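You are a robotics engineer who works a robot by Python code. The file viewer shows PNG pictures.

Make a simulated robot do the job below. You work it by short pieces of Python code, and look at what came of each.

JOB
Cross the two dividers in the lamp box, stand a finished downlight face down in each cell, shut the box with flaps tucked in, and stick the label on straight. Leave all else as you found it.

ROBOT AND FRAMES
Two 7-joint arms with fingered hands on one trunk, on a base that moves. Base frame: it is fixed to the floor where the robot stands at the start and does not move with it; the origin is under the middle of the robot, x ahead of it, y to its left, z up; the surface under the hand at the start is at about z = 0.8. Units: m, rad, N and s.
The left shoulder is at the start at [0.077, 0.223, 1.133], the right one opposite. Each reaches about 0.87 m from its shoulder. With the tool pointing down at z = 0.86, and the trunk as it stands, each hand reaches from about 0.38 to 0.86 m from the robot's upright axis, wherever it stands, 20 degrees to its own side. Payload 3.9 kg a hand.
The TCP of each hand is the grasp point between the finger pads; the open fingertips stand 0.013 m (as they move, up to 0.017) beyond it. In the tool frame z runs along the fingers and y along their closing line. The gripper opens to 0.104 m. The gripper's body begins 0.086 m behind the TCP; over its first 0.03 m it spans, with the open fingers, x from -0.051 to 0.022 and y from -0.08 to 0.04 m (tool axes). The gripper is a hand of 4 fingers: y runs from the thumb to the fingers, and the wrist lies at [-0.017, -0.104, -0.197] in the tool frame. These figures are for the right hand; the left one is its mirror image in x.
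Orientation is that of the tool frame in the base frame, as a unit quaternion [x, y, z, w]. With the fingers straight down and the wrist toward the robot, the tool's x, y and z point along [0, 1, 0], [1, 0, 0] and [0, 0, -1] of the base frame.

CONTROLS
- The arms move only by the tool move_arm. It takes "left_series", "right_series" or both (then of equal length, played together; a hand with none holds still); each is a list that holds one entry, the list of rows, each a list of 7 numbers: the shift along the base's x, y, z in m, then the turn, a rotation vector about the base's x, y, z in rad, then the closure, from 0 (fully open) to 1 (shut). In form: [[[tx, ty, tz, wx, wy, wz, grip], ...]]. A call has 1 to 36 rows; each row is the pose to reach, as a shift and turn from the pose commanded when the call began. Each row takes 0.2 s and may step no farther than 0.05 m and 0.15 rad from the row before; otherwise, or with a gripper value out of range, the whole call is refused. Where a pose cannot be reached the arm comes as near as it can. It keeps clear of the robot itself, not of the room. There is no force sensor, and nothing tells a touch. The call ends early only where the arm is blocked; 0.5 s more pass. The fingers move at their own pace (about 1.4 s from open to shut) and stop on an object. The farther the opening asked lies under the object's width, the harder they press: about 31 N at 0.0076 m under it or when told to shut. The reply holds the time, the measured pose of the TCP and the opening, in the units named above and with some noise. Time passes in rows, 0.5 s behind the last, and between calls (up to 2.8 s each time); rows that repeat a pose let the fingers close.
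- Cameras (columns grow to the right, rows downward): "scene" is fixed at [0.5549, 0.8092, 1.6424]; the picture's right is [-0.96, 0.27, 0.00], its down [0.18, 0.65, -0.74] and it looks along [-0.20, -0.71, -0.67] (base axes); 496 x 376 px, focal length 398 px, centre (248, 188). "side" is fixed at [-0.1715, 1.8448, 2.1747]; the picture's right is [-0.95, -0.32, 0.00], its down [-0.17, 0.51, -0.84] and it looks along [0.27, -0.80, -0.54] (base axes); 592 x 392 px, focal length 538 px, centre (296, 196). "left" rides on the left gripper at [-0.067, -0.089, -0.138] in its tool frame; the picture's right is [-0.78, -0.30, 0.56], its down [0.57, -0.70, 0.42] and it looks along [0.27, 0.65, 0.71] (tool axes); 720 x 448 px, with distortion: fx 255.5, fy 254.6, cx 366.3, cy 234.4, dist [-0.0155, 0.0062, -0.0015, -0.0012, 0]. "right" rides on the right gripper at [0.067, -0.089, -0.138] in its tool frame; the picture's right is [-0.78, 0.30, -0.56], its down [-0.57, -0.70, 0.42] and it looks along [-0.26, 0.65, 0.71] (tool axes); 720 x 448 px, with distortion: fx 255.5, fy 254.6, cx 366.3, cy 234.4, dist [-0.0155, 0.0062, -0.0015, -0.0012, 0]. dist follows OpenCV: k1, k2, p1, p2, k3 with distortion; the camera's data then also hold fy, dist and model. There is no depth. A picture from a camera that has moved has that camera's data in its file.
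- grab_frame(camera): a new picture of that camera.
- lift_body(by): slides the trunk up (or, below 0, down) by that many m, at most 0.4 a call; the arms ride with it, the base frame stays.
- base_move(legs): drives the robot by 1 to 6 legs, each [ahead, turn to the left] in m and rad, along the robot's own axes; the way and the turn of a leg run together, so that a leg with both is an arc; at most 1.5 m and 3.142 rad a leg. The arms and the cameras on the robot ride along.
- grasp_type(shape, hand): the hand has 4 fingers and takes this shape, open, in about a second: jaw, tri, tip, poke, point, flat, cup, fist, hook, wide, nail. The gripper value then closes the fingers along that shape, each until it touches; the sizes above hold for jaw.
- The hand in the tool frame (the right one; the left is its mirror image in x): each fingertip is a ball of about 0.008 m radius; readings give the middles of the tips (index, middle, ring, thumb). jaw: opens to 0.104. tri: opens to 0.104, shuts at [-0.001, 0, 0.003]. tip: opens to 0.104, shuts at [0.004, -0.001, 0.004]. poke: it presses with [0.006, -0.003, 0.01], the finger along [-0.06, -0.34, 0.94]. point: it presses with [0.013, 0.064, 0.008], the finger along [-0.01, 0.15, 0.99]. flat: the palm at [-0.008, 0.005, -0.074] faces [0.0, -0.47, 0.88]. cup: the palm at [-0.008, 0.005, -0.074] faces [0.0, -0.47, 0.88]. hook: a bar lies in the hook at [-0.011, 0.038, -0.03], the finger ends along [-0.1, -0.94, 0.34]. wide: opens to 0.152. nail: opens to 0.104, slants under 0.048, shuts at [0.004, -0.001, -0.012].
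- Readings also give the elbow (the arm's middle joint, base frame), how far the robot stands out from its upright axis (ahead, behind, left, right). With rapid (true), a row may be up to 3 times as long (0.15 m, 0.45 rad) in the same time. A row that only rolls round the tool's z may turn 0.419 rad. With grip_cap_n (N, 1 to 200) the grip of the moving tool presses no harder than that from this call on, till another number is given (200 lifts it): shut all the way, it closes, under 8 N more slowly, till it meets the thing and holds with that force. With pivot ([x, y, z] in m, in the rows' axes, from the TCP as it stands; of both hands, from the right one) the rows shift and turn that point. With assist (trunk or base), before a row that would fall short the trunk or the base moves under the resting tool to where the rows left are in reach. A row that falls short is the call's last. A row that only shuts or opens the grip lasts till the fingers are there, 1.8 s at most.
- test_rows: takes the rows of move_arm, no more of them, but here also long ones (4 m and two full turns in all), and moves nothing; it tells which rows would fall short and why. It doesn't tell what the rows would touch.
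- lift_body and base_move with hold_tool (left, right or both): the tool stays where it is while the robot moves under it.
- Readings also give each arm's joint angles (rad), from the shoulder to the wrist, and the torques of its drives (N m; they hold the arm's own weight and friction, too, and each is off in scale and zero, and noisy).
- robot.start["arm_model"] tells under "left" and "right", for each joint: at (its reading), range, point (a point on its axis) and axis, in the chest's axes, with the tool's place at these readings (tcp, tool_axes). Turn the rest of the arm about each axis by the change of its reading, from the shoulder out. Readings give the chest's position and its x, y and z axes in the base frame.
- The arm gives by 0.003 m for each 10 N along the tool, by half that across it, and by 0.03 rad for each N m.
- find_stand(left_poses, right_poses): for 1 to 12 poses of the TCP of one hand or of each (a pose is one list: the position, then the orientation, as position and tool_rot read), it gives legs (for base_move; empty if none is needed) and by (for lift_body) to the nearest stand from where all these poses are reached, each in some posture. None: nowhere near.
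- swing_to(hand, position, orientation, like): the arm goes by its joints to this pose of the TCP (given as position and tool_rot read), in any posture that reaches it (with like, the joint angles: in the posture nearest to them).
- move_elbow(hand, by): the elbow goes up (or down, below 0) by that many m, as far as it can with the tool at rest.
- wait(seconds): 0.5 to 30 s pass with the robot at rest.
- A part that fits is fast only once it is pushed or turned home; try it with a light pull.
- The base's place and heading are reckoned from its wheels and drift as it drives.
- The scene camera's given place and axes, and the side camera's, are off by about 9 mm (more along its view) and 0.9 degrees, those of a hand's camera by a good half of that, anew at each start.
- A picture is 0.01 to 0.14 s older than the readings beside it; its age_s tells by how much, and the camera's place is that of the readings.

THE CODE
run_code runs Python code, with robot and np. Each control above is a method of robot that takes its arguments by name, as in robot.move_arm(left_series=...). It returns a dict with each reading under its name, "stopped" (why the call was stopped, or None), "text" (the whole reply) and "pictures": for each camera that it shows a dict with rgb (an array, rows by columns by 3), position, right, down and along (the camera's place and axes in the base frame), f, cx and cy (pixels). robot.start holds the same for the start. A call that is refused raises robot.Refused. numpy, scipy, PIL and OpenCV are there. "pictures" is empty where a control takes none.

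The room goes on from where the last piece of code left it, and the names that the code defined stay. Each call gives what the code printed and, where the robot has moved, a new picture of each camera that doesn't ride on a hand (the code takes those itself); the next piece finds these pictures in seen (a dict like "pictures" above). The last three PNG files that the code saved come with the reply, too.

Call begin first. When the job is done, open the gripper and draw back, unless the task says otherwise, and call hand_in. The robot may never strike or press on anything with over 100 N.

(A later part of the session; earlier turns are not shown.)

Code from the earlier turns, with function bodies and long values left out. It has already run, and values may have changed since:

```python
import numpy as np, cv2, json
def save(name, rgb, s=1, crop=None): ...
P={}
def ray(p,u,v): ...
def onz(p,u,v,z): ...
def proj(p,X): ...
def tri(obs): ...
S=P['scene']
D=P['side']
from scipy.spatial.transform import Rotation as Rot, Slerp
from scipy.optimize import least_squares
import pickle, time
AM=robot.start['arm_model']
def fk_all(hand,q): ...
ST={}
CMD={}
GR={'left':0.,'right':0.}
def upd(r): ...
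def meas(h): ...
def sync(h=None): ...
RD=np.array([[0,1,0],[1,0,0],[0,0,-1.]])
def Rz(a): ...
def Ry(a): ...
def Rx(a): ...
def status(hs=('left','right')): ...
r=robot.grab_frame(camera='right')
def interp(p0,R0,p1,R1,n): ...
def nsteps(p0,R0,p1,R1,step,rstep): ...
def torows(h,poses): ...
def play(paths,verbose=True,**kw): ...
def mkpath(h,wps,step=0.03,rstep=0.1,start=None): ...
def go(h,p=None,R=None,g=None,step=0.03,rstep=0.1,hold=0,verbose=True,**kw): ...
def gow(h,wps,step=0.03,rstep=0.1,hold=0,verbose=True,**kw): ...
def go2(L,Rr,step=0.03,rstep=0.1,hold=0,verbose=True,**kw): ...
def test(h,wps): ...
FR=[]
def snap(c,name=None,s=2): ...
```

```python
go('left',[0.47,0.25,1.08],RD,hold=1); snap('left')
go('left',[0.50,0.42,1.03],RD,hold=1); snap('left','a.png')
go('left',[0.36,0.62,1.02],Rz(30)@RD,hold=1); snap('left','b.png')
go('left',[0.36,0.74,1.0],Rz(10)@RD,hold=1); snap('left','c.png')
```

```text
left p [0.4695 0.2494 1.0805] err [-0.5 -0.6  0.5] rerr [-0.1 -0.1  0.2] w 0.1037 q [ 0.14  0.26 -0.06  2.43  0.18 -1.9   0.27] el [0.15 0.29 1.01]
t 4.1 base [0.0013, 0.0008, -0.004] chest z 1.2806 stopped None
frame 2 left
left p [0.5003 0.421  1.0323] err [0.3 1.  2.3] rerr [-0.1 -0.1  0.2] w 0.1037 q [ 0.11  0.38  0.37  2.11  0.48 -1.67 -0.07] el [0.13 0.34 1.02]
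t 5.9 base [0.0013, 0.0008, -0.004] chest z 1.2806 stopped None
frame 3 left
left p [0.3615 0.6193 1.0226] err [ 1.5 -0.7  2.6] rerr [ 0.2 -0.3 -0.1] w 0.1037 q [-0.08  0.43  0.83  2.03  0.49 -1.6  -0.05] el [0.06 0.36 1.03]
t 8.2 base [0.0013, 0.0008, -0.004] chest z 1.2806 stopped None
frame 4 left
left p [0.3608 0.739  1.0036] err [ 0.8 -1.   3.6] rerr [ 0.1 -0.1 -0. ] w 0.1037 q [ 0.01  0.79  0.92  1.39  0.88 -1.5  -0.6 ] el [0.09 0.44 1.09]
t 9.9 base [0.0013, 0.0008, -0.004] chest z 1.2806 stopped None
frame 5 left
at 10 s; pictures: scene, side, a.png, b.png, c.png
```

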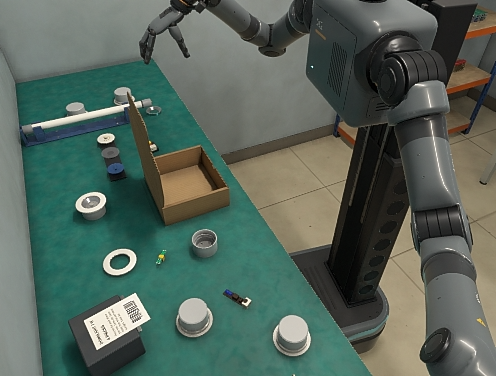

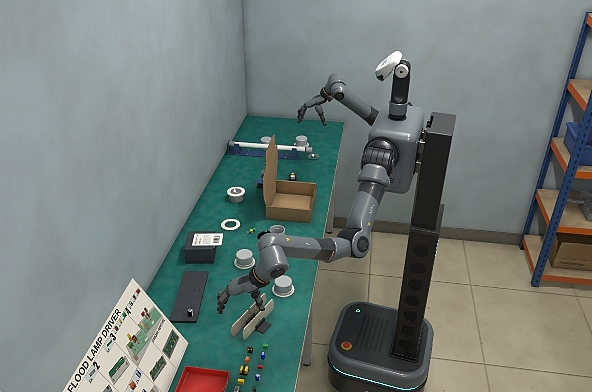

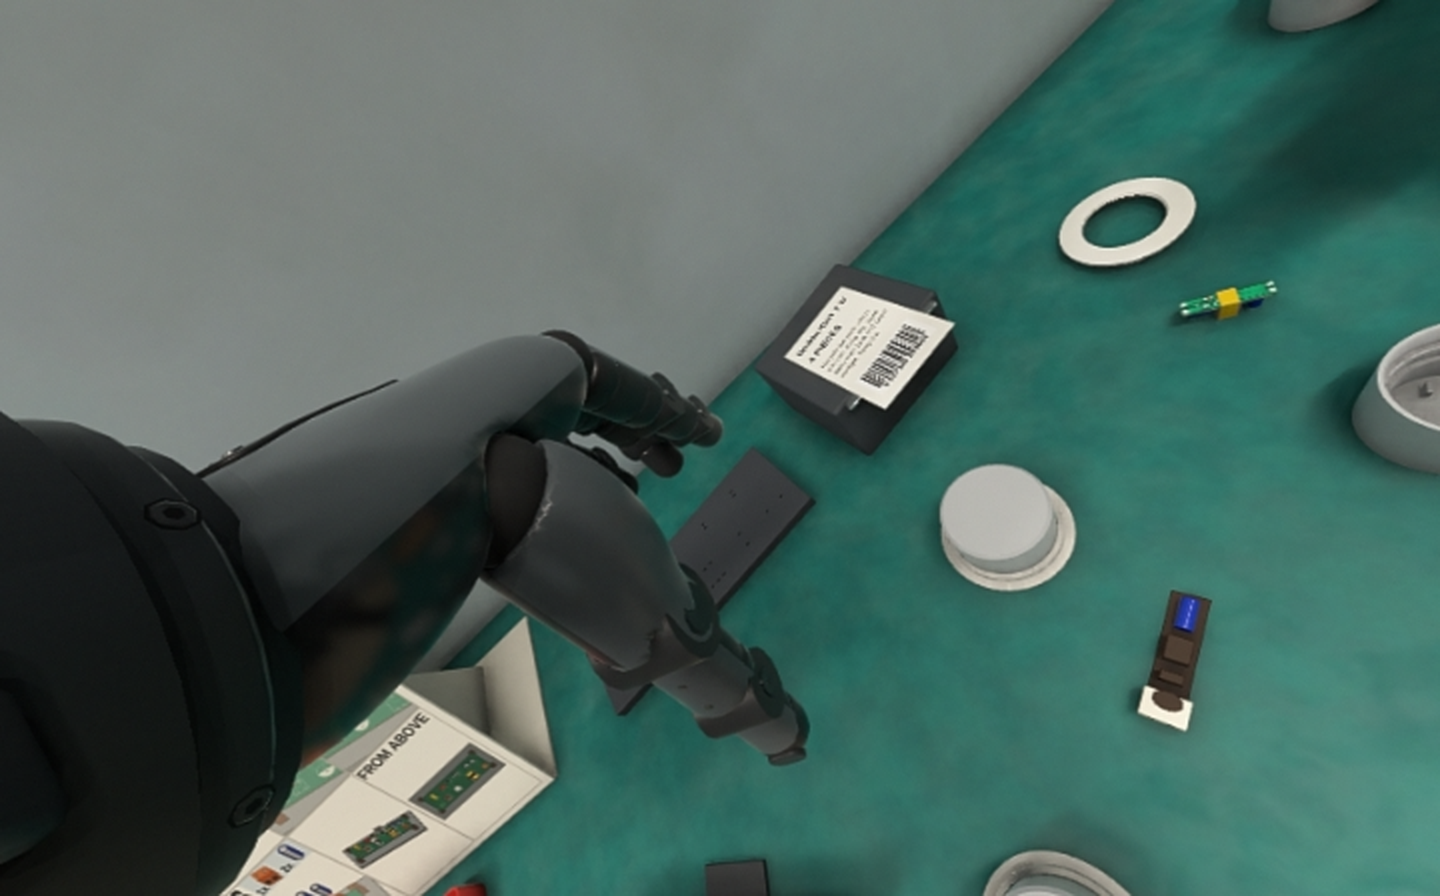

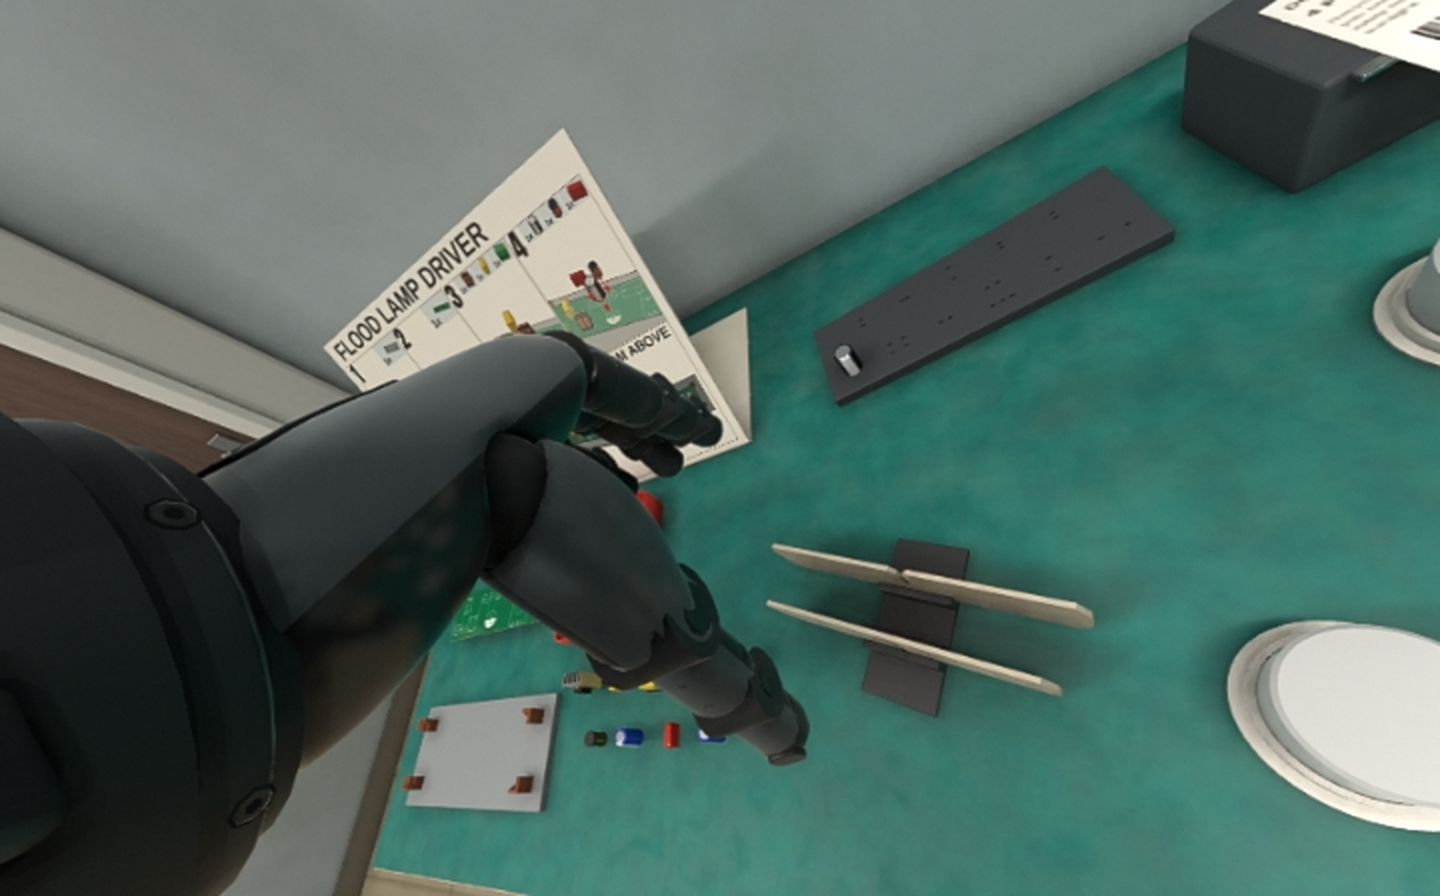

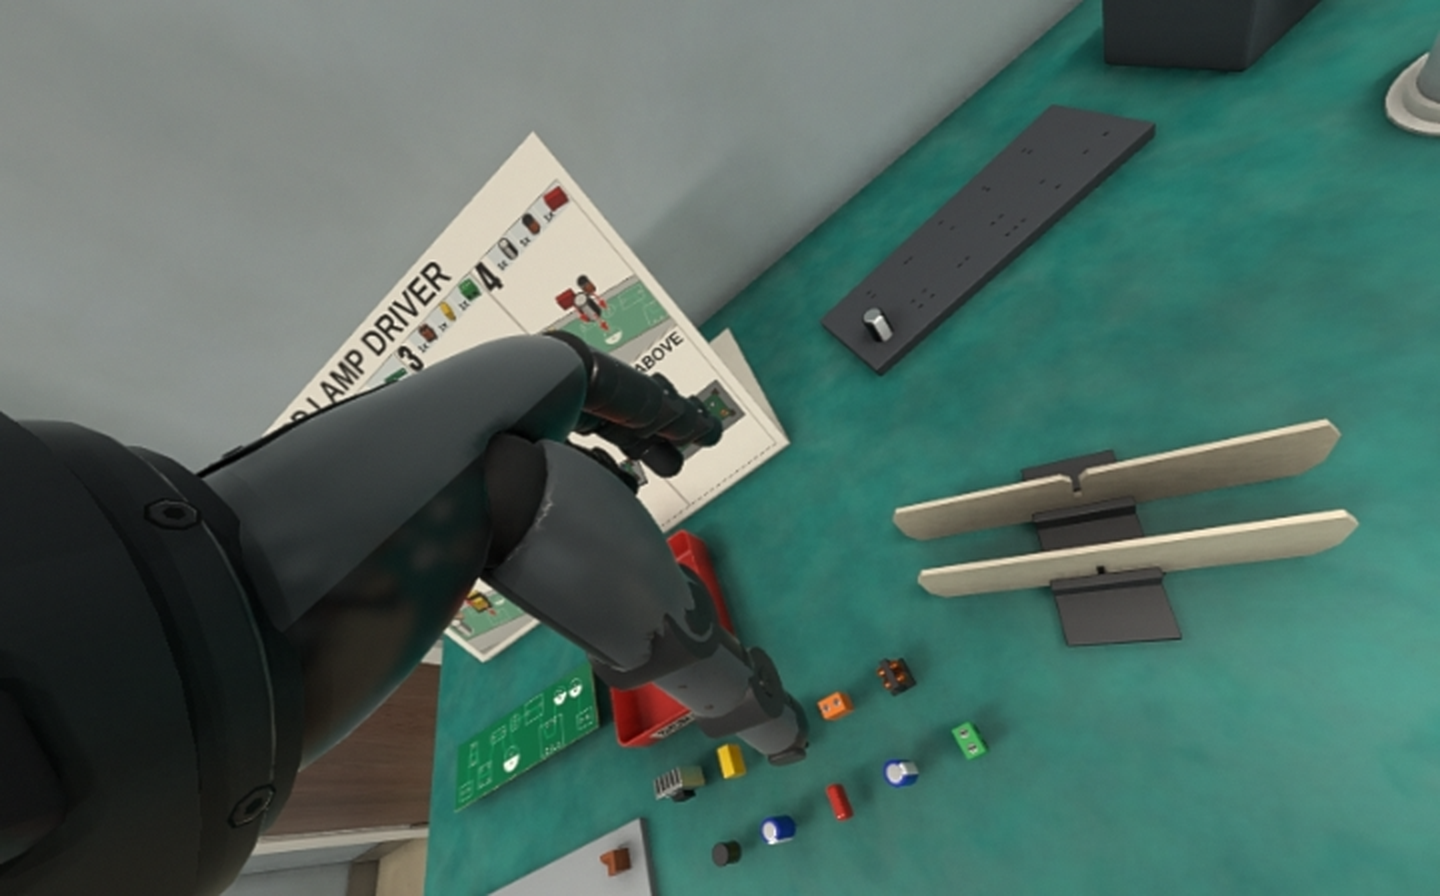

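```python
for i,(p,R) in enumerate([([0.34,0.72,0.96],Rz(-25)@Ry(-15)@RD),([0.36,0.70,0.95],Rz(-25)@Ry(-30)@RD),([0.42,0.66,1.0],Rz(-30)@RD),([0.42,0.58,1.02],Rz(20)@Ry(20)@RD),([0.40,0.55,1.0],Rz(65)@RD),([0.45,0.55,1.04],Rz(45)@Rx(-20)@RD),([0.40,0.5,1.04],Rz(35)@Ry(-25)@RD)]):
    try:
        go('left',p,R,hold=2); snap('left',f'v{i}.png')
    except RuntimeError as e: print(e)
save('a.png',FR[7]['rgb'],2); save('b.png',FR[10]['rgb'],2); save('c.png',FR[11]['rgb'],2)
```

```text
left p [0.3407 0.7204 0.9612] err [0.7 0.4 1.2] rerr [-0.1 -0.3  0. ] w 0.1037 q [ 0.04  0.91  1.02  0.97  1.32 -1.69 -1.38] el [0.1  0.47 1.12]
t 11.9 base [0.0013, 0.0008, -0.004] chest z 1.2806 stopped None
frame 6 left
left p [0.3599 0.7003 0.9511] err [-0.1  0.3  1.1] rerr [ 0.1  0.1 -0. ] w 0.1037 q [ 0.08  0.85  1.12  0.88  1.44 -1.69 -1.49] el [0.1  0.45 1.11]
t 12.9 base [0.0013, 0.0008, -0.004] chest z 1.2807 stopped None
frame 7 left
left p [0.4195 0.6586 1.0023] err [-0.5 -1.4  2.3] rerr [ 0.2 -0.1  0.1] w 0.1037 q [ 0.14  0.87  0.74  1.29  1.16 -1.71 -1.06] el [0.13 0.45 1.11]
t 14.9 base [0.0013, 0.0008, -0.004] chest z 1.2806 stopped None
frame 8 left
left p [0.4203 0.5799 1.0226] err [ 0.3 -0.1  2.6] rerr [0.2 0.1 0.2] w 0.1037 q [ 0.12  0.69  0.55  1.75  0.61 -1.86  0.03] el [0.13 0.42 1.07]
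t 17.5 base [0.0013, 0.0008, -0.004] chest z 1.2819 stopped None
frame 9 left
left p [0.4003 0.5502 1.0002] err [0.3 0.2 0.2] rerr [0.1 0.1 0.2] w 0.1037 q [-0.07  0.36  0.42  2.09 -0.08 -1.69  0.74] el [0.08 0.33 1.01]
t 19.8 base [0.0013, 0.0008, -0.004] chest z 1.2819 stopped None
frame 10 left
left p [0.4516 0.5499 1.0414] err [ 1.6 -0.1  1.4] rerr [-0.1 -0.2 -0.2] w 0.1037 q [ 0.02  0.38  0.68  2.06  0.44 -1.56  0.47] el [0.1  0.35 1.02]
t 21.3 base [0.0013, 0.0008, -0.004] chest z 1.2819 stopped None
frame 11 left
left p [0.4004 0.5003 1.0415] err [0.4 0.3 1.5] rerr [ 0.  -0.2 -0. ] w 0.1037 q [-0.45  0.21  0.36  2.43 -0.02 -1.04  0.43] el [-0.04  0.29  1.02]
t 23.2 base [0.0013, 0.0008, -0.004] chest z 1.2817 stopped None
frame 12 left
at 23 s; pictures: scene, side, a.png, b.png, c.png
```

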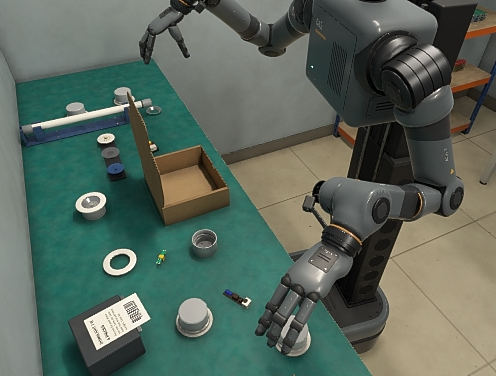

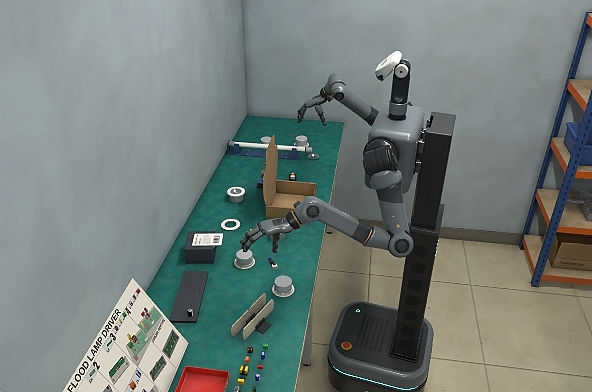

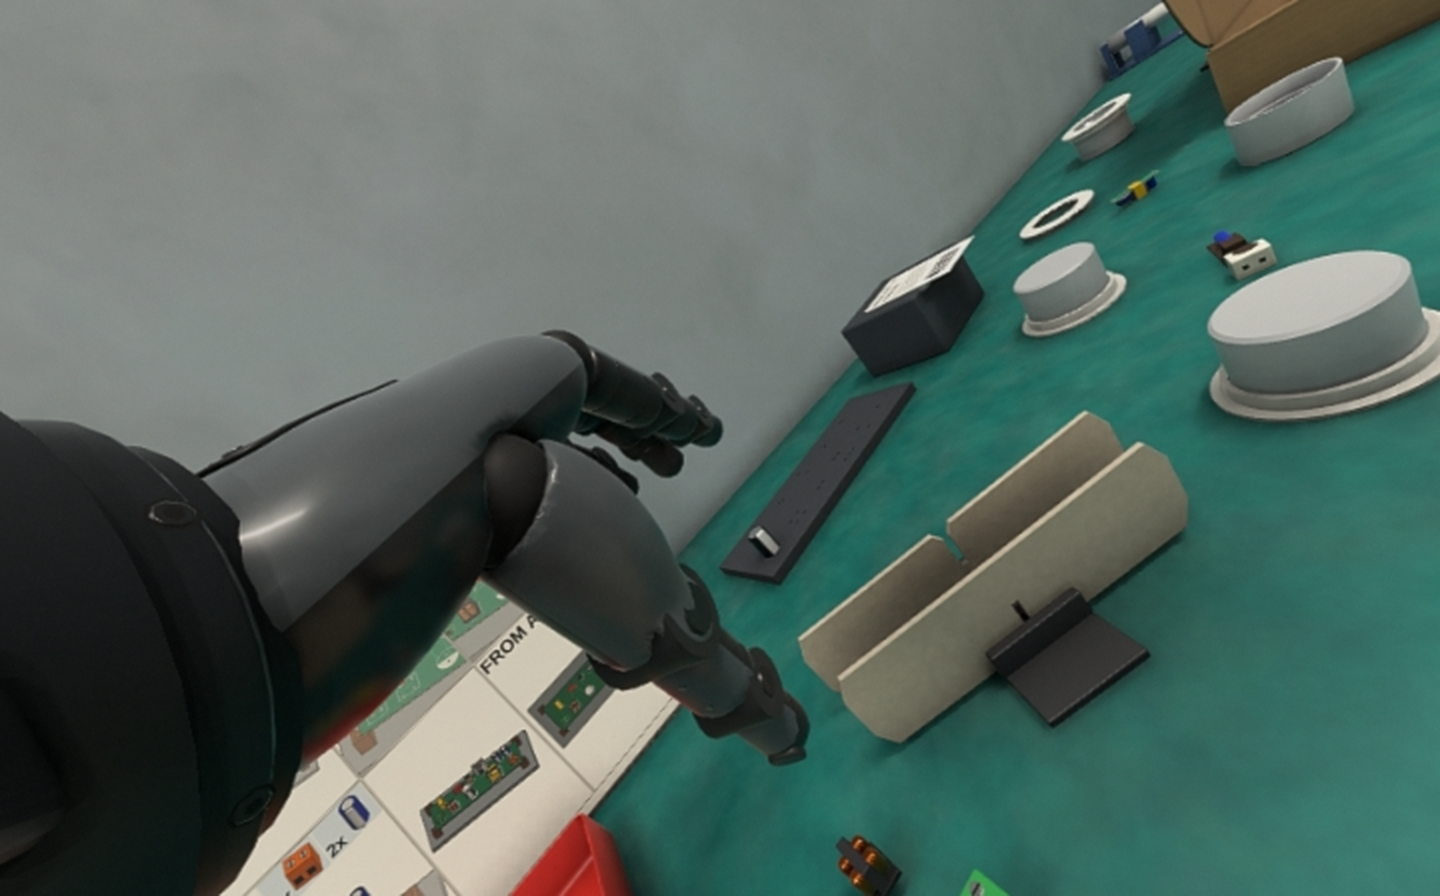

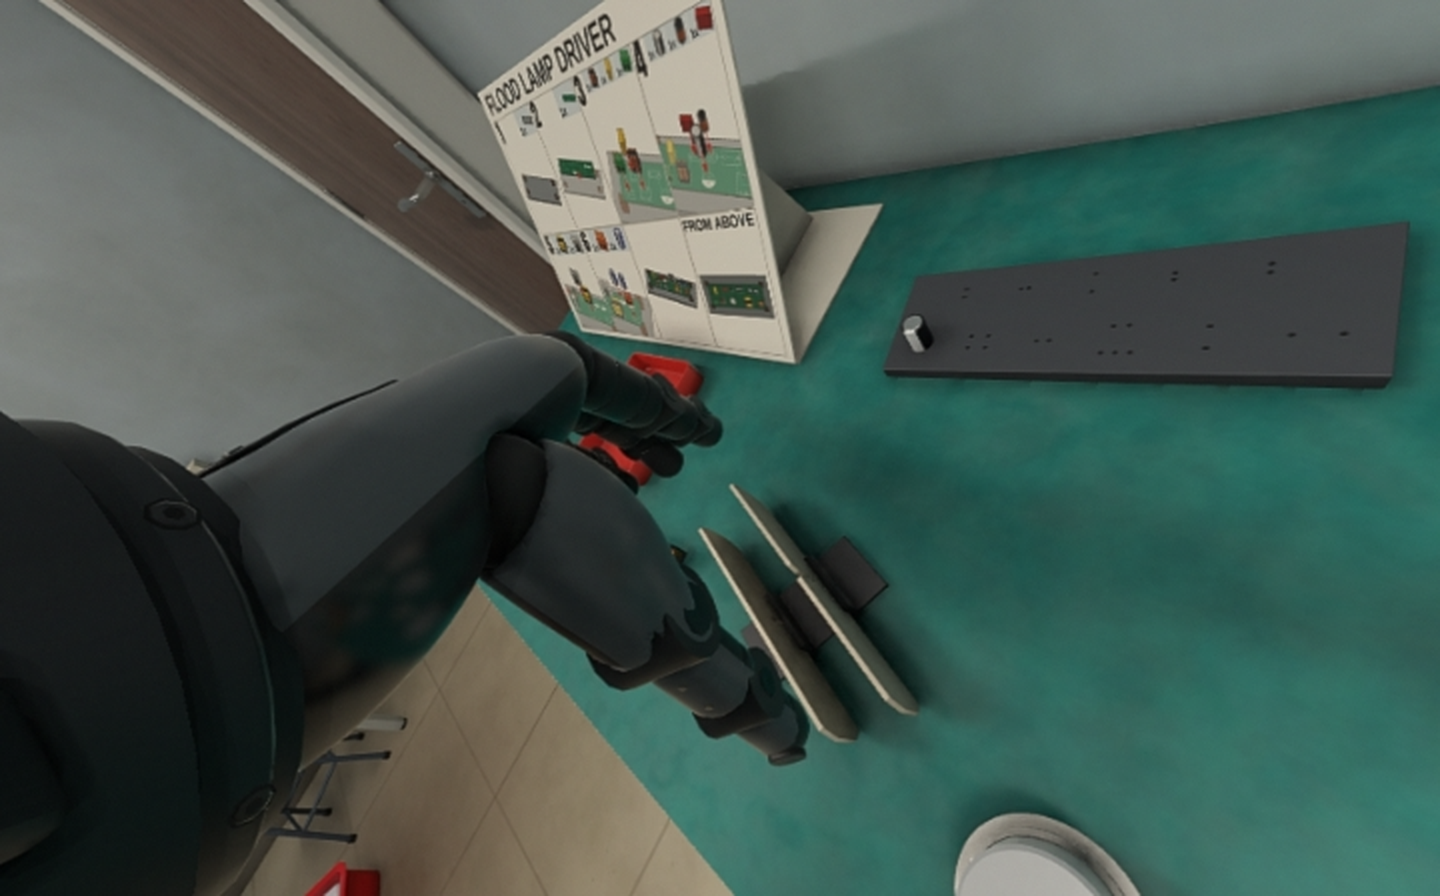

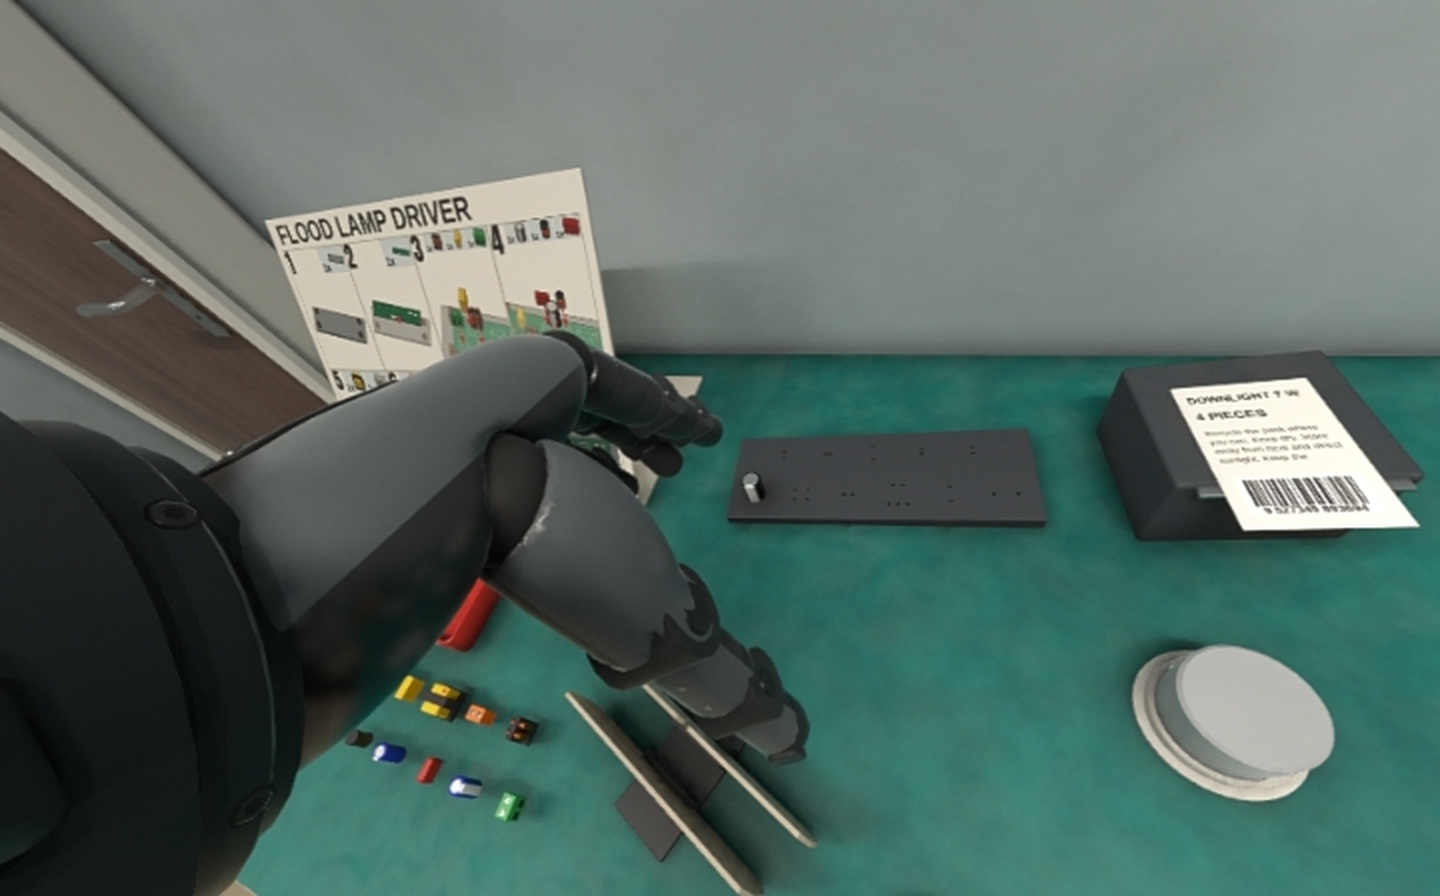

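```python
from scipy.sparse import lil_matrix
def camR(p):
    R=np.stack([p['right'],p['down'],p['along']],1); U,_,Vt=np.linalg.svd(R); return U@Vt
def corr(p,d):
    R=camR(p); q=dict(p); R2=R@Rot.from_rotvec(d[:3]).as_matrix()
    q['position']=np.array(p['position'])+R@d[3:6]; q['right'],q['down'],q['along']=R2.T; return q
def handmask(c):
    m=np.full((448,720),255,np.uint8)
    poly=np.array([(0,400),(110,440),(200,455),(400,365),(560,318),(700,385),(735,430),(690,485),(650,500),(700,570),(790,660),(820,740),(800,775),(690,740),(590,690),(480,600),(320,780),(250,896),(0,896)])/2
    if c=='right': poly=np.array([(1440,460),(1330,490),(1100,380),(920,330),(740,420),(780,490),(820,520),(770,590),(680,680),(645,770),(680,812),(790,775),(900,720),(1010,620),(1230,860),(1250,896),(1440,896)])/2
    cv2.fillPoly(m,[poly.astype(np.int32)],0); return cv2.erode(m,np.ones((7,7),np.uint8))
sift=cv2.SIFT_create(contrastThreshold=0.012)
def feats(p):
    if 'kp' not in p:
        g=cv2.cvtColor(np.asarray(p['rgb']),cv2.COLOR_RGB2GRAY)
        m=handmask(p['cam']) if p['cam'] in('left','right') else None
        k,d=sift.detectAndCompute(g,m); p['kp']=np.array([x.pt for x in k])-0.25; p['des']=d
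    return p['kp'],p['des']
def rays(p,uv):
    uv=np.asarray(uv,float).reshape(-1,2)
    if 'dist' in p:
        K=np.array([[p['f'],0,p['cx']],[0,p['fy'],p['cy']],[0,0,1]])
        q=cv2.undistortPoints(uv[:,None,:],K,np.array(p['dist']))[:,0]
    else: q=(uv-[p['cx'],p['cy']])/p['f']
    d=np.c_[q,np.ones(len(q))]@camR(p).T
    return d/np.linalg.norm(d,axis=1)[:,None]
def pairmatch(a,b,tol=0.03):
    ka,da=feats(a);kb,db=feats(b)
    ms=cv2.BFMatcher().knnMatch(da,db,k=2)
    ms=[m for m,n in ms if m.distance<0.75*n.distance]
    if not ms: return []
    ia=[m.queryIdx for m in ms]; ib=[m.trainIdx for m in ms]
    ra=rays(a,ka[ia]);rb=rays(b,kb[ib]); t=np.array(b['position'])-a['position']
    n=np.cross(t,ra); n/=np.linalg.norm(n,axis=1)[:,None]
    e=np.abs((n*rb).sum(1)); ang=np.arccos(np.clip((ra*rb).sum(1),-1,1))
    return [(i,j) for i,j,x,an in zip(ia,ib,e,ang) if x<tol and an>0.04]
def tracks(frs):
    par={}
    def f(x):
        while par.setdefault(x,x)!=x: x=par[x]
        return x
    for i in range(len(frs)):
        for j in range(i+1,len(frs)):
            for a,b in pairmatch(frs[i],frs[j]): par[f((i,a))]=f((j,b))
    T={}
    for x in list(par): T.setdefault(f(x),[]).append(x)
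    out=[]
    for t in T.values():
        if len({i for i,_ in t})<len(t): continue
        obs=[(frs[i],*frs[i]['kp'][k]) for i,k in t]
        X,e=tri(obs)
        if max(np.linalg.norm(proj(p,X)[0]-[u,v]) for p,u,v in obs)<8 and all((X-p['position'])@p['along']>0.1 for p,_,_ in obs) and np.linalg.norm(X)<2.5:
            out.append((X,[(i,frs[i]['kp'][k]) for i,k in t]))
    return out
def bundle(frs,T,cams):
    nf=len(frs); nc=len(cams)
    fi=np.array([i for X,o in T for i,_ in o]); pi=np.array([k for k,(X,o) in enumerate(T) for _ in o]); uv=np.array([u for X,o in T for _,u in o])
    x0=np.r_[np.zeros(6*nc+6*nf),np.array([X for X,o in T]).ravel()]
    sg=np.r_[[0.002]*3,[0.0006]*3]
    def res(x):
        d=x[:6*nc].reshape(nc,6); e=x[6*nc:6*nc+6*nf].reshape(nf,6); X=x[6*nc+6*nf:].reshape(-1,3); r=np.zeros_like(uv)
        for i,p in enumerate(frs):
            m=fi==i
            if m.any(): r[m]=proj(corr(p,d[cams.index(p['cam'])]+e[i]),X[pi[m]])-uv[m]
        r=r/0.35; n=np.linalg.norm(r,axis=1,keepdims=True)+1e-9; r=r*np.sqrt(np.log1p((n/1.5)**2))*1.5/n
        return np.r_[r.ravel(),(e/sg).ravel(),(d/np.r_[[0.01]*3,[0.006]*3]).ravel()]
    J=lil_matrix((2*len(uv)+6*nf+6*nc,len(x0)),dtype=int)
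    for k in range(len(uv)):
        c=cams.index(frs[fi[k]]['cam'])
        J[2*k:2*k+2,6*c:6*c+6]=1; J[2*k:2*k+2,6*nc+6*fi[k]:6*nc+6*fi[k]+6]=1; J[2*k:2*k+2,6*nc+6*nf+3*pi[k]:6*nc+6*nf+3*pi[k]+3]=1
    for k in range(6*nf): J[2*len(uv)+k,6*nc+k]=1
    for k in range(6*nc): J[2*len(uv)+6*nf+k,k]=1
    s=least_squares(res,x0,jac_sparsity=J,x_scale='jac',max_nfev=60,tr_options=dict(atol=1e-10,btol=1e-10,maxiter=2000))
    x=s.x; print('cost',s.cost,'obs',len(uv),'med px',np.median(np.linalg.norm(s.fun[:2*len(uv)].reshape(-1,2),axis=1))*0.35)
    return x[:6*nc].reshape(nc,6),x[6*nc:6*nc+6*nf].reshape(nf,6),x[6*nc+6*nf:].reshape(-1,3),np.bincount(fi,minlength=nf)
frs=[p for p in FR if p['cam']=='left']
t0=time.time();T=tracks(frs); print(len(T),time.time()-t0)
d,e,X,cnt=bundle(frs,T,['left']); print(time.time()-t0)
print(d*1000); print(np.c_[e*1000,cnt].round(1))
m=(abs(X[:,2]-0.8)<0.015); print(np.histogram(X[m,2],bins=np.arange(0.785,0.816,0.002)))
```

```text
554 5.146871566772461
cost 892.7203918379511 obs 1419 med px 0.16653520268030422
22.476375579833984
[[-11.8804  -0.9774  -1.0915   4.6962   2.9016  -6.9701]]
[[  0.8  -1.6  -0.3   0.3  -0.3  -0.1  44. ]
 [  0.8   0.2  -0.4   0.2  -0.3  -0.5  69. ]
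 [ -0.3  -1.   -0.7  -0.7   0.7   0.7  83. ]
 [  1.8   0.2   0.   -0.1   0.2  -0.4 181. ]
 [ -0.    0.6   0.8   0.5  -0.7   0.5 149. ]
 [  0.2   1.1  -0.6   0.2   0.3   0.3 126. ]
 [ -0.1   0.    0.4   0.3  -0.6  -0.1 133. ]
 [ -0.5   0.5   0.4  -0.5   0.2  -1.1 104. ]
 [ -0.1  -0.5  -0.6   0.1  -0.7  -0.  157. ]
 [ -0.4  -0.    0.8   0.1   0.6  -0.2 125. ]
 [ -0.8   0.1   1.1  -0.5   0.   -0.1 177. ]
 [ -1.9   0.3  -1.1   0.1   0.6   1.1  71. ]]
(array([ 1,  1,  1,  3, 14, 17, 18, 17, 14, 14, 12, 16, 10, 22, 18]), array([0.785, 0.787, 0.789, 0.791, 0.793, 0.795, 0.797, 0.799, 0.801, 0.803, 0.805, 0.807, 0.809, 0.811, 0.813, 0.815]))
at 23 s; pictures: none, as the robot has not moved
```

```python
CAL={'left':d[0].copy(),'right':np.zeros(6),'scene':np.zeros(6),'side':np.zeros(6)}
for p,ee in zip(frs,e): p['e']=ee
def C(p):
    if isinstance(p,(int,np.integer)): p=FR[p]
    return corr(p,CAL[p['cam']]+p.get('e',np.zeros(6)))
for i,(p,R) in enumerate([([0.45,-0.40,1.02],RD),([0.45,-0.55,1.05],Rz(-30)@RD),([0.50,-0.62,1.05],Rz(-45)@Ry(-20)@RD),([0.42,-0.62,1.05],Rz(-5)@Ry(-20)@RD),([0.40,-0.50,1.03],Rz(25)@Ry(-10)@RD),([0.45,-0.50,1.05],Rz(-15)@Ry(20)@RD),([0.42,-0.42,1.05],Rz(-50)@Rx(15)@RD),([0.42,-0.38,1.05],Rz(30)@RD),([0.46,-0.25,1.08],Rz(0)@RD)]):
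    try:
        go('right',p,R,hold=2); snap('right')
    except RuntimeError as ex: print(ex)
save('a.png',FR[15]['rgb'],2); save('b.png',FR[16]['rgb'],2); save('c.png',FR[20]['rgb'],2)
```

```text
right p [ 0.4506 -0.3988  1.022 ] err [0.6 1.2 2. ] rerr [-0.1 -0.1  0. ] w 0.1038 q [-0.26  0.72  0.28  2.33  0.72 -1.42  0.25] el [ 0.03 -0.42  1.07]
t 24.7 base [0.0013, 0.0008, -0.004] chest z 1.2817 stopped None
frame 13 right
right p [ 0.4498 -0.5499  1.054 ] err [-0.2  0.1  4. ] rerr [ 0.2 -0.3  0.3] w 0.1038 q [-0.17  0.78  0.46  2.07  0.6  -1.5   0.47] el [ 0.05 -0.44  1.08]
t 26.4 base [0.0013, 0.0008, -0.004] chest z 1.2817 stopped None
frame 14 right
right p [ 0.5006 -0.6184  1.0511] err [0.6 1.6 1.1] rerr [0.  0.4 0.3] w 0.1038 q [-0.1   0.69  0.36  1.89  0.12 -1.16  0.7 ] el [ 0.07 -0.42  1.06]
t 28.2 base [0.0013, 0.0008, -0.004] chest z 1.2817 stopped None
frame 15 right
right p [ 0.4201 -0.6195  1.0527] err [0.1 0.5 2.7] rerr [-0.2 -0.1  0.2] w 0.1038 q [-0.53  0.84  0.74  1.95  1.26 -0.9  -0.26] el [-0.04 -0.44  1.13]
t 30.4 base [0.0013, 0.0008, -0.004] chest z 1.2817 stopped None
frame 16 right
right p [ 0.4005 -0.4995  1.0322] err [0.5 0.5 2.2] rerr [-0.2 -0.  -0. ] w 0.1038 q [-0.58  0.92  0.7   2.08  1.57 -1.14 -0.57] el [-0.05 -0.46  1.15]
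t 32.2 base [0.0013, 0.0008, -0.004] chest z 1.2822 stopped None
frame 17 right
right p [ 0.4508 -0.4992  1.0517] err [0.8 0.8 1.7] rerr [ 0.  -0.2 -0.2] w 0.1038 q [-0.26  1.44  0.26  1.95  1.31 -1.36  0.55] el [ 0.07 -0.51  1.25]
t 34.6 base [0.0013, 0.0008, -0.004] chest z 1.2814 stopped None
frame 18 right
right p [ 0.4209 -0.4194  1.0521] err [0.9 0.6 2.1] rerr [-0.   0.2 -0. ] w 0.1038 q [-0.6   1.08  0.33  2.49  0.53 -1.35  1.5 ] el [-0.03 -0.48  1.18]
t 36.7 base [0.0013, 0.0008, -0.004] chest z 1.2797 stopped None
frame 19 right
right p [ 0.4203 -0.3797  1.0527] err [0.3 0.3 2.7] rerr [-0.2 -0.   0.3] w 0.1038 q [-0.68  1.32  0.58  2.33  1.5  -0.97 -0.13] el [-0.01 -0.5   1.24]
t 40.3 base [0.0013, 0.0008, -0.004] chest z 1.2809 stopped None
frame 20 right
right p [ 0.4601 -0.2508  1.0824] err [ 0.1 -0.8  2.4] rerr [ 0.2  0.  -0. ] w 0.1038 q [-0.65  1.98  0.44  2.52  0.91 -0.85  1.36] el [ 0.11 -0.49  1.39]
t 42.8 base [0.0013, 0.0008, -0.004] chest z 1.2824 stopped None
frame 21 right
at 43 s; pictures: scene, side, a.png, b.png, c.png
```

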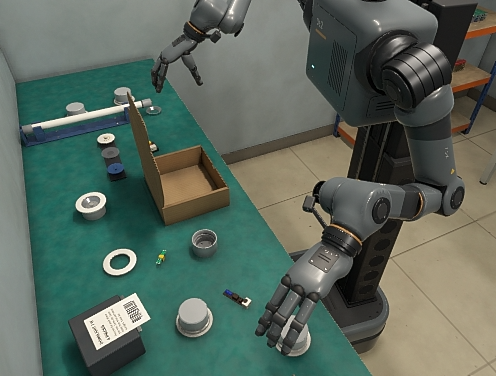

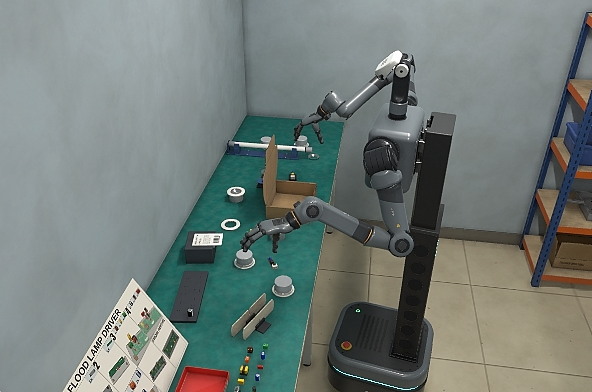

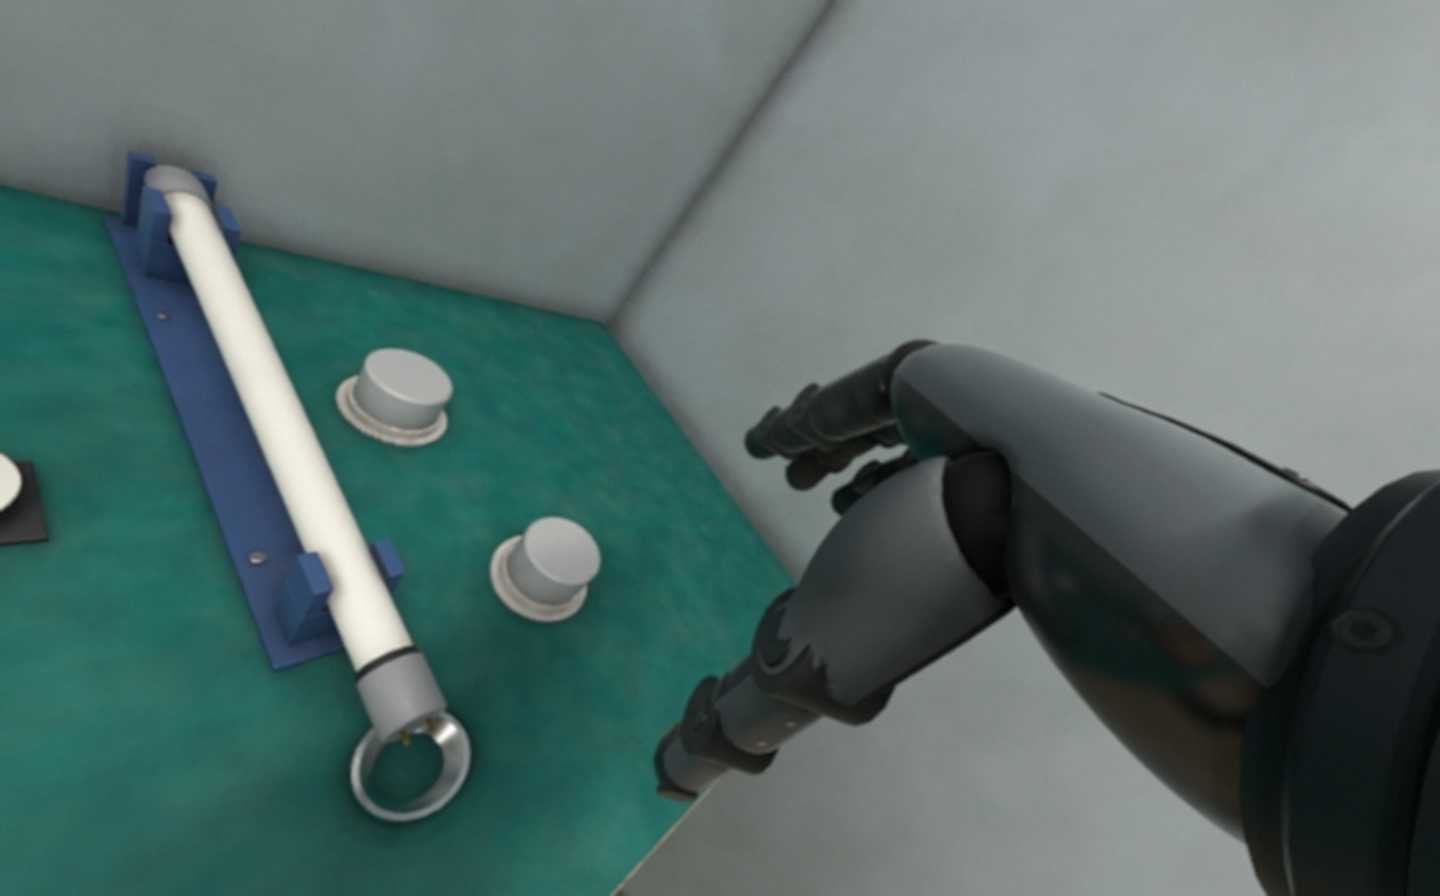

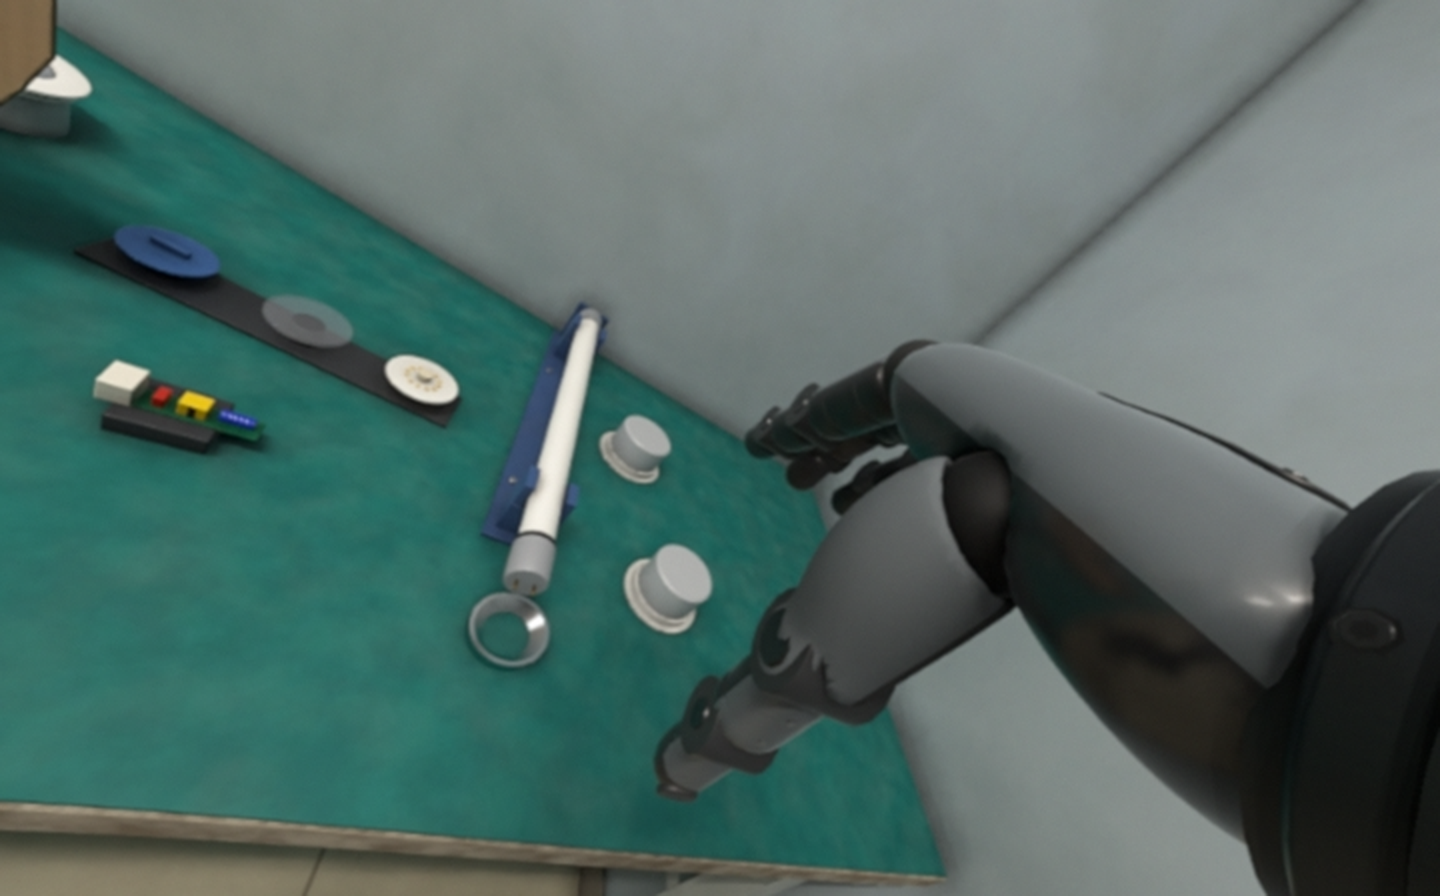

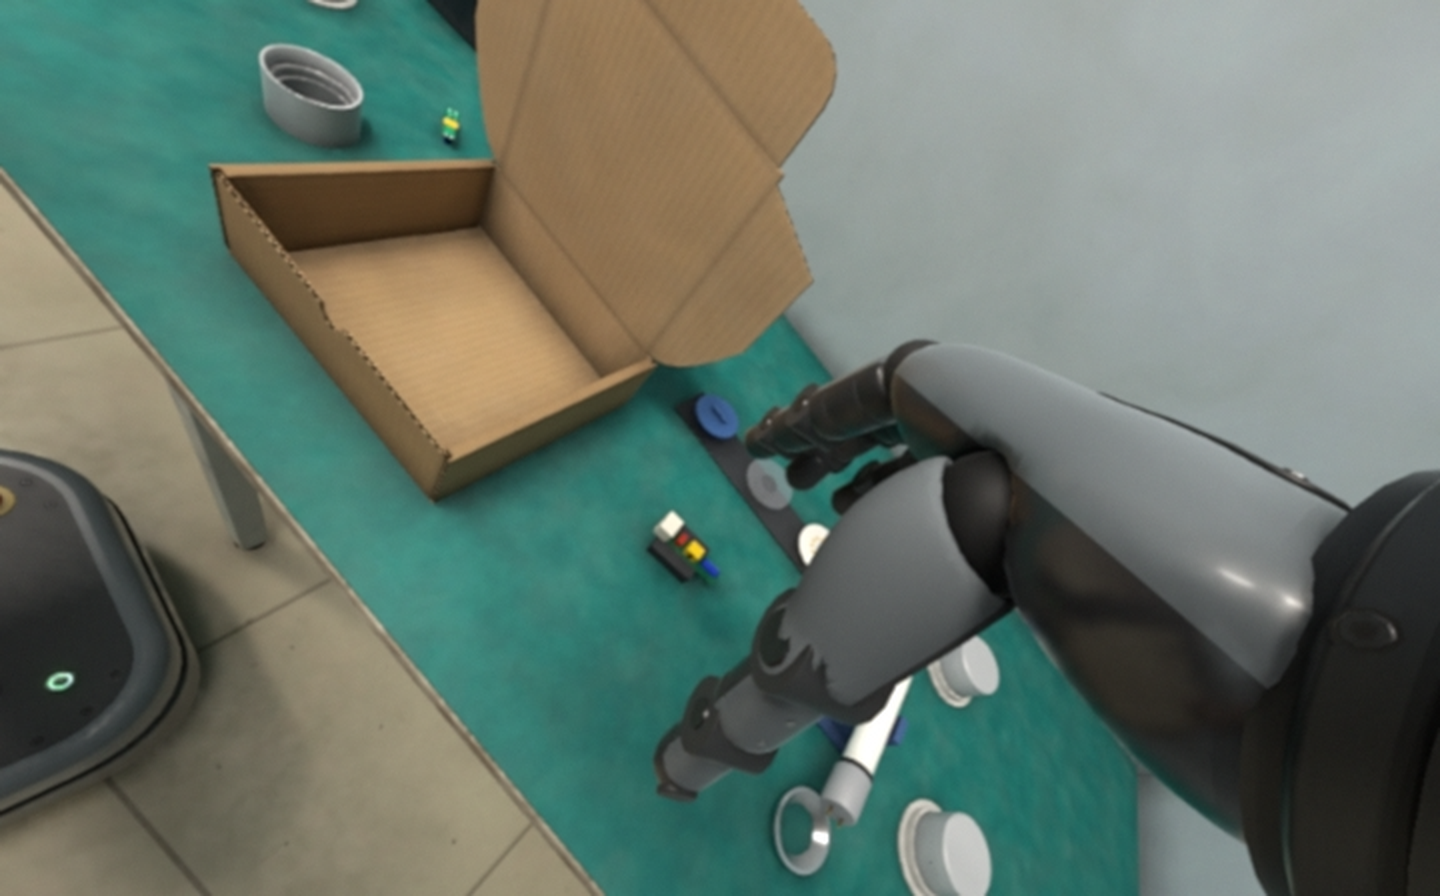

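```python
def warp(p,O,U,V,nu,nv,mask=False,interp_=cv2.INTER_CUBIC):
    # picture of the plane O+u*U+v*V (u columns, v rows)
    uu,vv=np.meshgrid(np.arange(nu),np.arange(nv)); X=np.array(O)+uu[...,None]*np.array(U)+vv[...,None]*np.array(V); X=X.reshape(-1,3)
    uv=proj(p,X); dz=(X-p['position'])@p['along']; rr=np.linalg.norm(X-p['position'],axis=1)
    uv[dz<0.3*rr]=-100
    mx=uv[:,0].reshape(nv,nu).astype(np.float32); my=uv[:,1].reshape(nv,nu).astype(np.float32)
    im=cv2.remap(np.asarray(p['rgb']),mx,my,interp_)
    if mask:
        hm=handmask(p['cam']) if p['cam'] in('left','right') else np.full(p['rgb'].shape[:2],255,np.uint8)
        return im,cv2.remap(hm,mx,my,cv2.INTER_NEAREST)>0
    return im
def ortho(p,z,x0,x1,y0,y1,res=0.001,mask=False):
    # up = +x, left = +y
    return warp(p,[x1,y1,z],[0,-res,0],[-res,0,0],int(round((y1-y0)/res)),int(round((x1-x0)/res)),mask)
def matmask(im):
    im=im.astype(float); return (im[...,1]>1.35*im[...,0]+5)&(im[...,2]>im[...,0])&(im[...,1]>im[...,2]*0.9)&(im[...,1]>45)
def mat_tracks(frs,z=0.797,box=(0.2,0.95,-1.0,0.9),res=0.0015,H=16,S=9):
    x0,x1,y0,y1=box; O=[]
    for p in frs:
        c=C(p); im,m=ortho(c,z,*box,res=res,mask=True); m&=matmask(im); m=cv2.erode(m.astype(np.uint8),np.ones((5,5),np.uint8))
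        g=np.log(im[...,1].astype(np.float32)+5); w=m.astype(np.float32)
        hp=cv2.GaussianBlur(g*w,(0,0),1.2)/(cv2.GaussianBlur(w,(0,0),1.2)+1e-3)-cv2.GaussianBlur(g*w,(0,0),5)/(cv2.GaussianBlur(w,(0,0),5)+1e-3)
        O.append((c,hp*w,m))
    T=[]
    for r in range(H+S,O[0][1].shape[0]-H-S,30):
        for cc in range(H+S,O[0][1].shape[1]-H-S,30):
            X=np.array([x1-r*res,y1-cc*res,z])
            ok=[i for i,(c,hp,m) in enumerate(O) if m[r-H-3:r+H+4,cc-H-3:cc+H+4].all() and np.linalg.norm(X-c['position'])<0.62]
            if len(ok)<2: continue
            ok.sort(key=lambda i:np.linalg.norm(X-O[i][0]['position'])); i0=ok[0]
            tp=O[i0][1][r-H:r+H+1,cc-H:cc+H+1]; obs=[(i0,proj(O[i0][0],X)[0])]
            for i in ok[1:]:
                s=cv2.matchTemplate(O[i][1][r-H-S:r+H+S+1,cc-H-S:cc+H+S+1],tp,cv2.TM_CCOEFF_NORMED)
                a,b=np.unravel_index(s.argmax(),s.shape)
                if s[a,b]<0.7 or min(a,b)==0 or max(a,b)==2*S: continue
                g=np.array([s[a+1,b]-s[a-1,b],s[a,b+1]-s[a,b-1]])/2
                hxy=(s[a+1,b+1]-s[a+1,b-1]-s[a-1,b+1]+s[a-1,b-1])/4
                Hs=np.array([[s[a+1,b]-2*s[a,b]+s[a-1,b],hxy],[hxy,s[a,b+1]-2*s[a,b]+s[a,b-1]]]); dd=-np.linalg.solve(Hs,g)
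                if abs(dd).max()>1: continue
                obs.append((i,proj(O[i][0],X-np.array([a-S+dd[0],b-S+dd[1],0])*res)[0]))
            if len(obs)>1: T.append((X,obs))
    return T
for c in ('left','right'):
    P[c]['cam']=c
frs=list(FR)+[P['left'],P['right']]
t0=time.time(); T1=tracks(frs); T2=mat_tracks(frs); print(len(T1),len(T2),time.time()-t0)
d,e,X,cnt=bundle(frs,T2+T1,['left','right']); print(time.time()-t0)
print(d*1000); print(np.c_[e*1000,cnt].round(1))
Xm=X[:len(T2)]; n=np.array([len(o) for _,o in T2]); Xm=Xm[n>=3]
for ya in np.arange(-0.9,0.9,0.2):
    m=(Xm[:,1]>ya)&(Xm[:,1]<ya+0.2)
    if m.any(): print(round(ya,1),m.sum(),np.median(Xm[m,2]).round(4),Xm[m,2].std().round(4))
```

```text
880 100 23.964067697525024
cost 1812.0087567704288 obs 2824 med px 0.16353602258207953
55.09201645851135
[[-10.8001  -2.201   -2.1338   4.7396   2.7573  -7.6044]
 [  2.4586   2.9188  -6.5292  -5.6061   0.7665   0.0999]]
[[  1.3  -2.   -0.6   0.3  -0.2  -0.1  74. ]
 [  0.4  -1.8   0.4  -0.2   0.7  -0.5  95. ]
 [  1.4   0.5  -0.3  -0.   -0.1  -0.7  90. ]
 [  0.2  -0.8  -0.6  -1.1   0.8   0.6 107. ]
 [  1.1   0.7  -0.3  -0.1  -0.   -0.7 205. ]
 [ -0.3   1.    1.1   0.4  -0.6   0.2 171. ]
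 [  0.    0.8   0.1   0.3   0.5   0.4 138. ]
 [ -0.3  -0.3   1.1   0.3  -0.6   0.1 143. ]
 [ -0.7  -0.7   1.   -0.2   0.1  -1.  131. ]
 [  0.4   0.2  -0.7  -0.   -0.4  -0.2 182. ]
 [ -1.3   0.6  -0.3   0.2   0.4  -0.3 145. ]
 [ -0.4   0.9   0.7  -0.4  -0.   -0.1 192. ]
 [ -2.2  -0.   -2.1   0.2   0.6   1.1  87. ]
 [  1.7   0.1   0.3   0.4  -0.4   0.8 131. ]
 [ -0.3   1.8  -2.3  -0.4  -0.3  -0.  133. ]
 [  1.4   0.4   1.1   0.5  -0.4   0.5  39. ]
 [ -0.1  -0.9  -0.1  -0.4   0.2  -0.7  64. ]
 [ -0.3  -2.5   2.1  -0.5  -0.2  -0.1 105. ]
 [ -2.7   1.3  -1.1   0.7  -0.1  -0.  133. ]
 [ -1.5   2.3  -2.2   0.2   0.1  -0.7 129. ]
 [  2.   -0.3   1.9   0.2  -0.2  -0.1 115. ]
 [ -0.9  -0.2   0.2  -0.4   0.5   0.9  62. ]
 [  0.3  -1.1   0.8   0.   -0.2   0.6  51. ]
 [  0.3  -0.2  -0.4  -0.2   0.   -0.1 102. ]]
-0.7 5 0.7969 0.0012
-0.5 28 0.7962 0.0011
-0.3 5 0.796 0.0013
-0.1 1 0.7986 0.0
0.1 5 0.7988 0.0002
0.3 10 0.7982 0.0002
0.5 19 0.798 0.0003
0.7 4 0.7979 0.0002
at 43 s; pictures: none, as the robot has not moved
```

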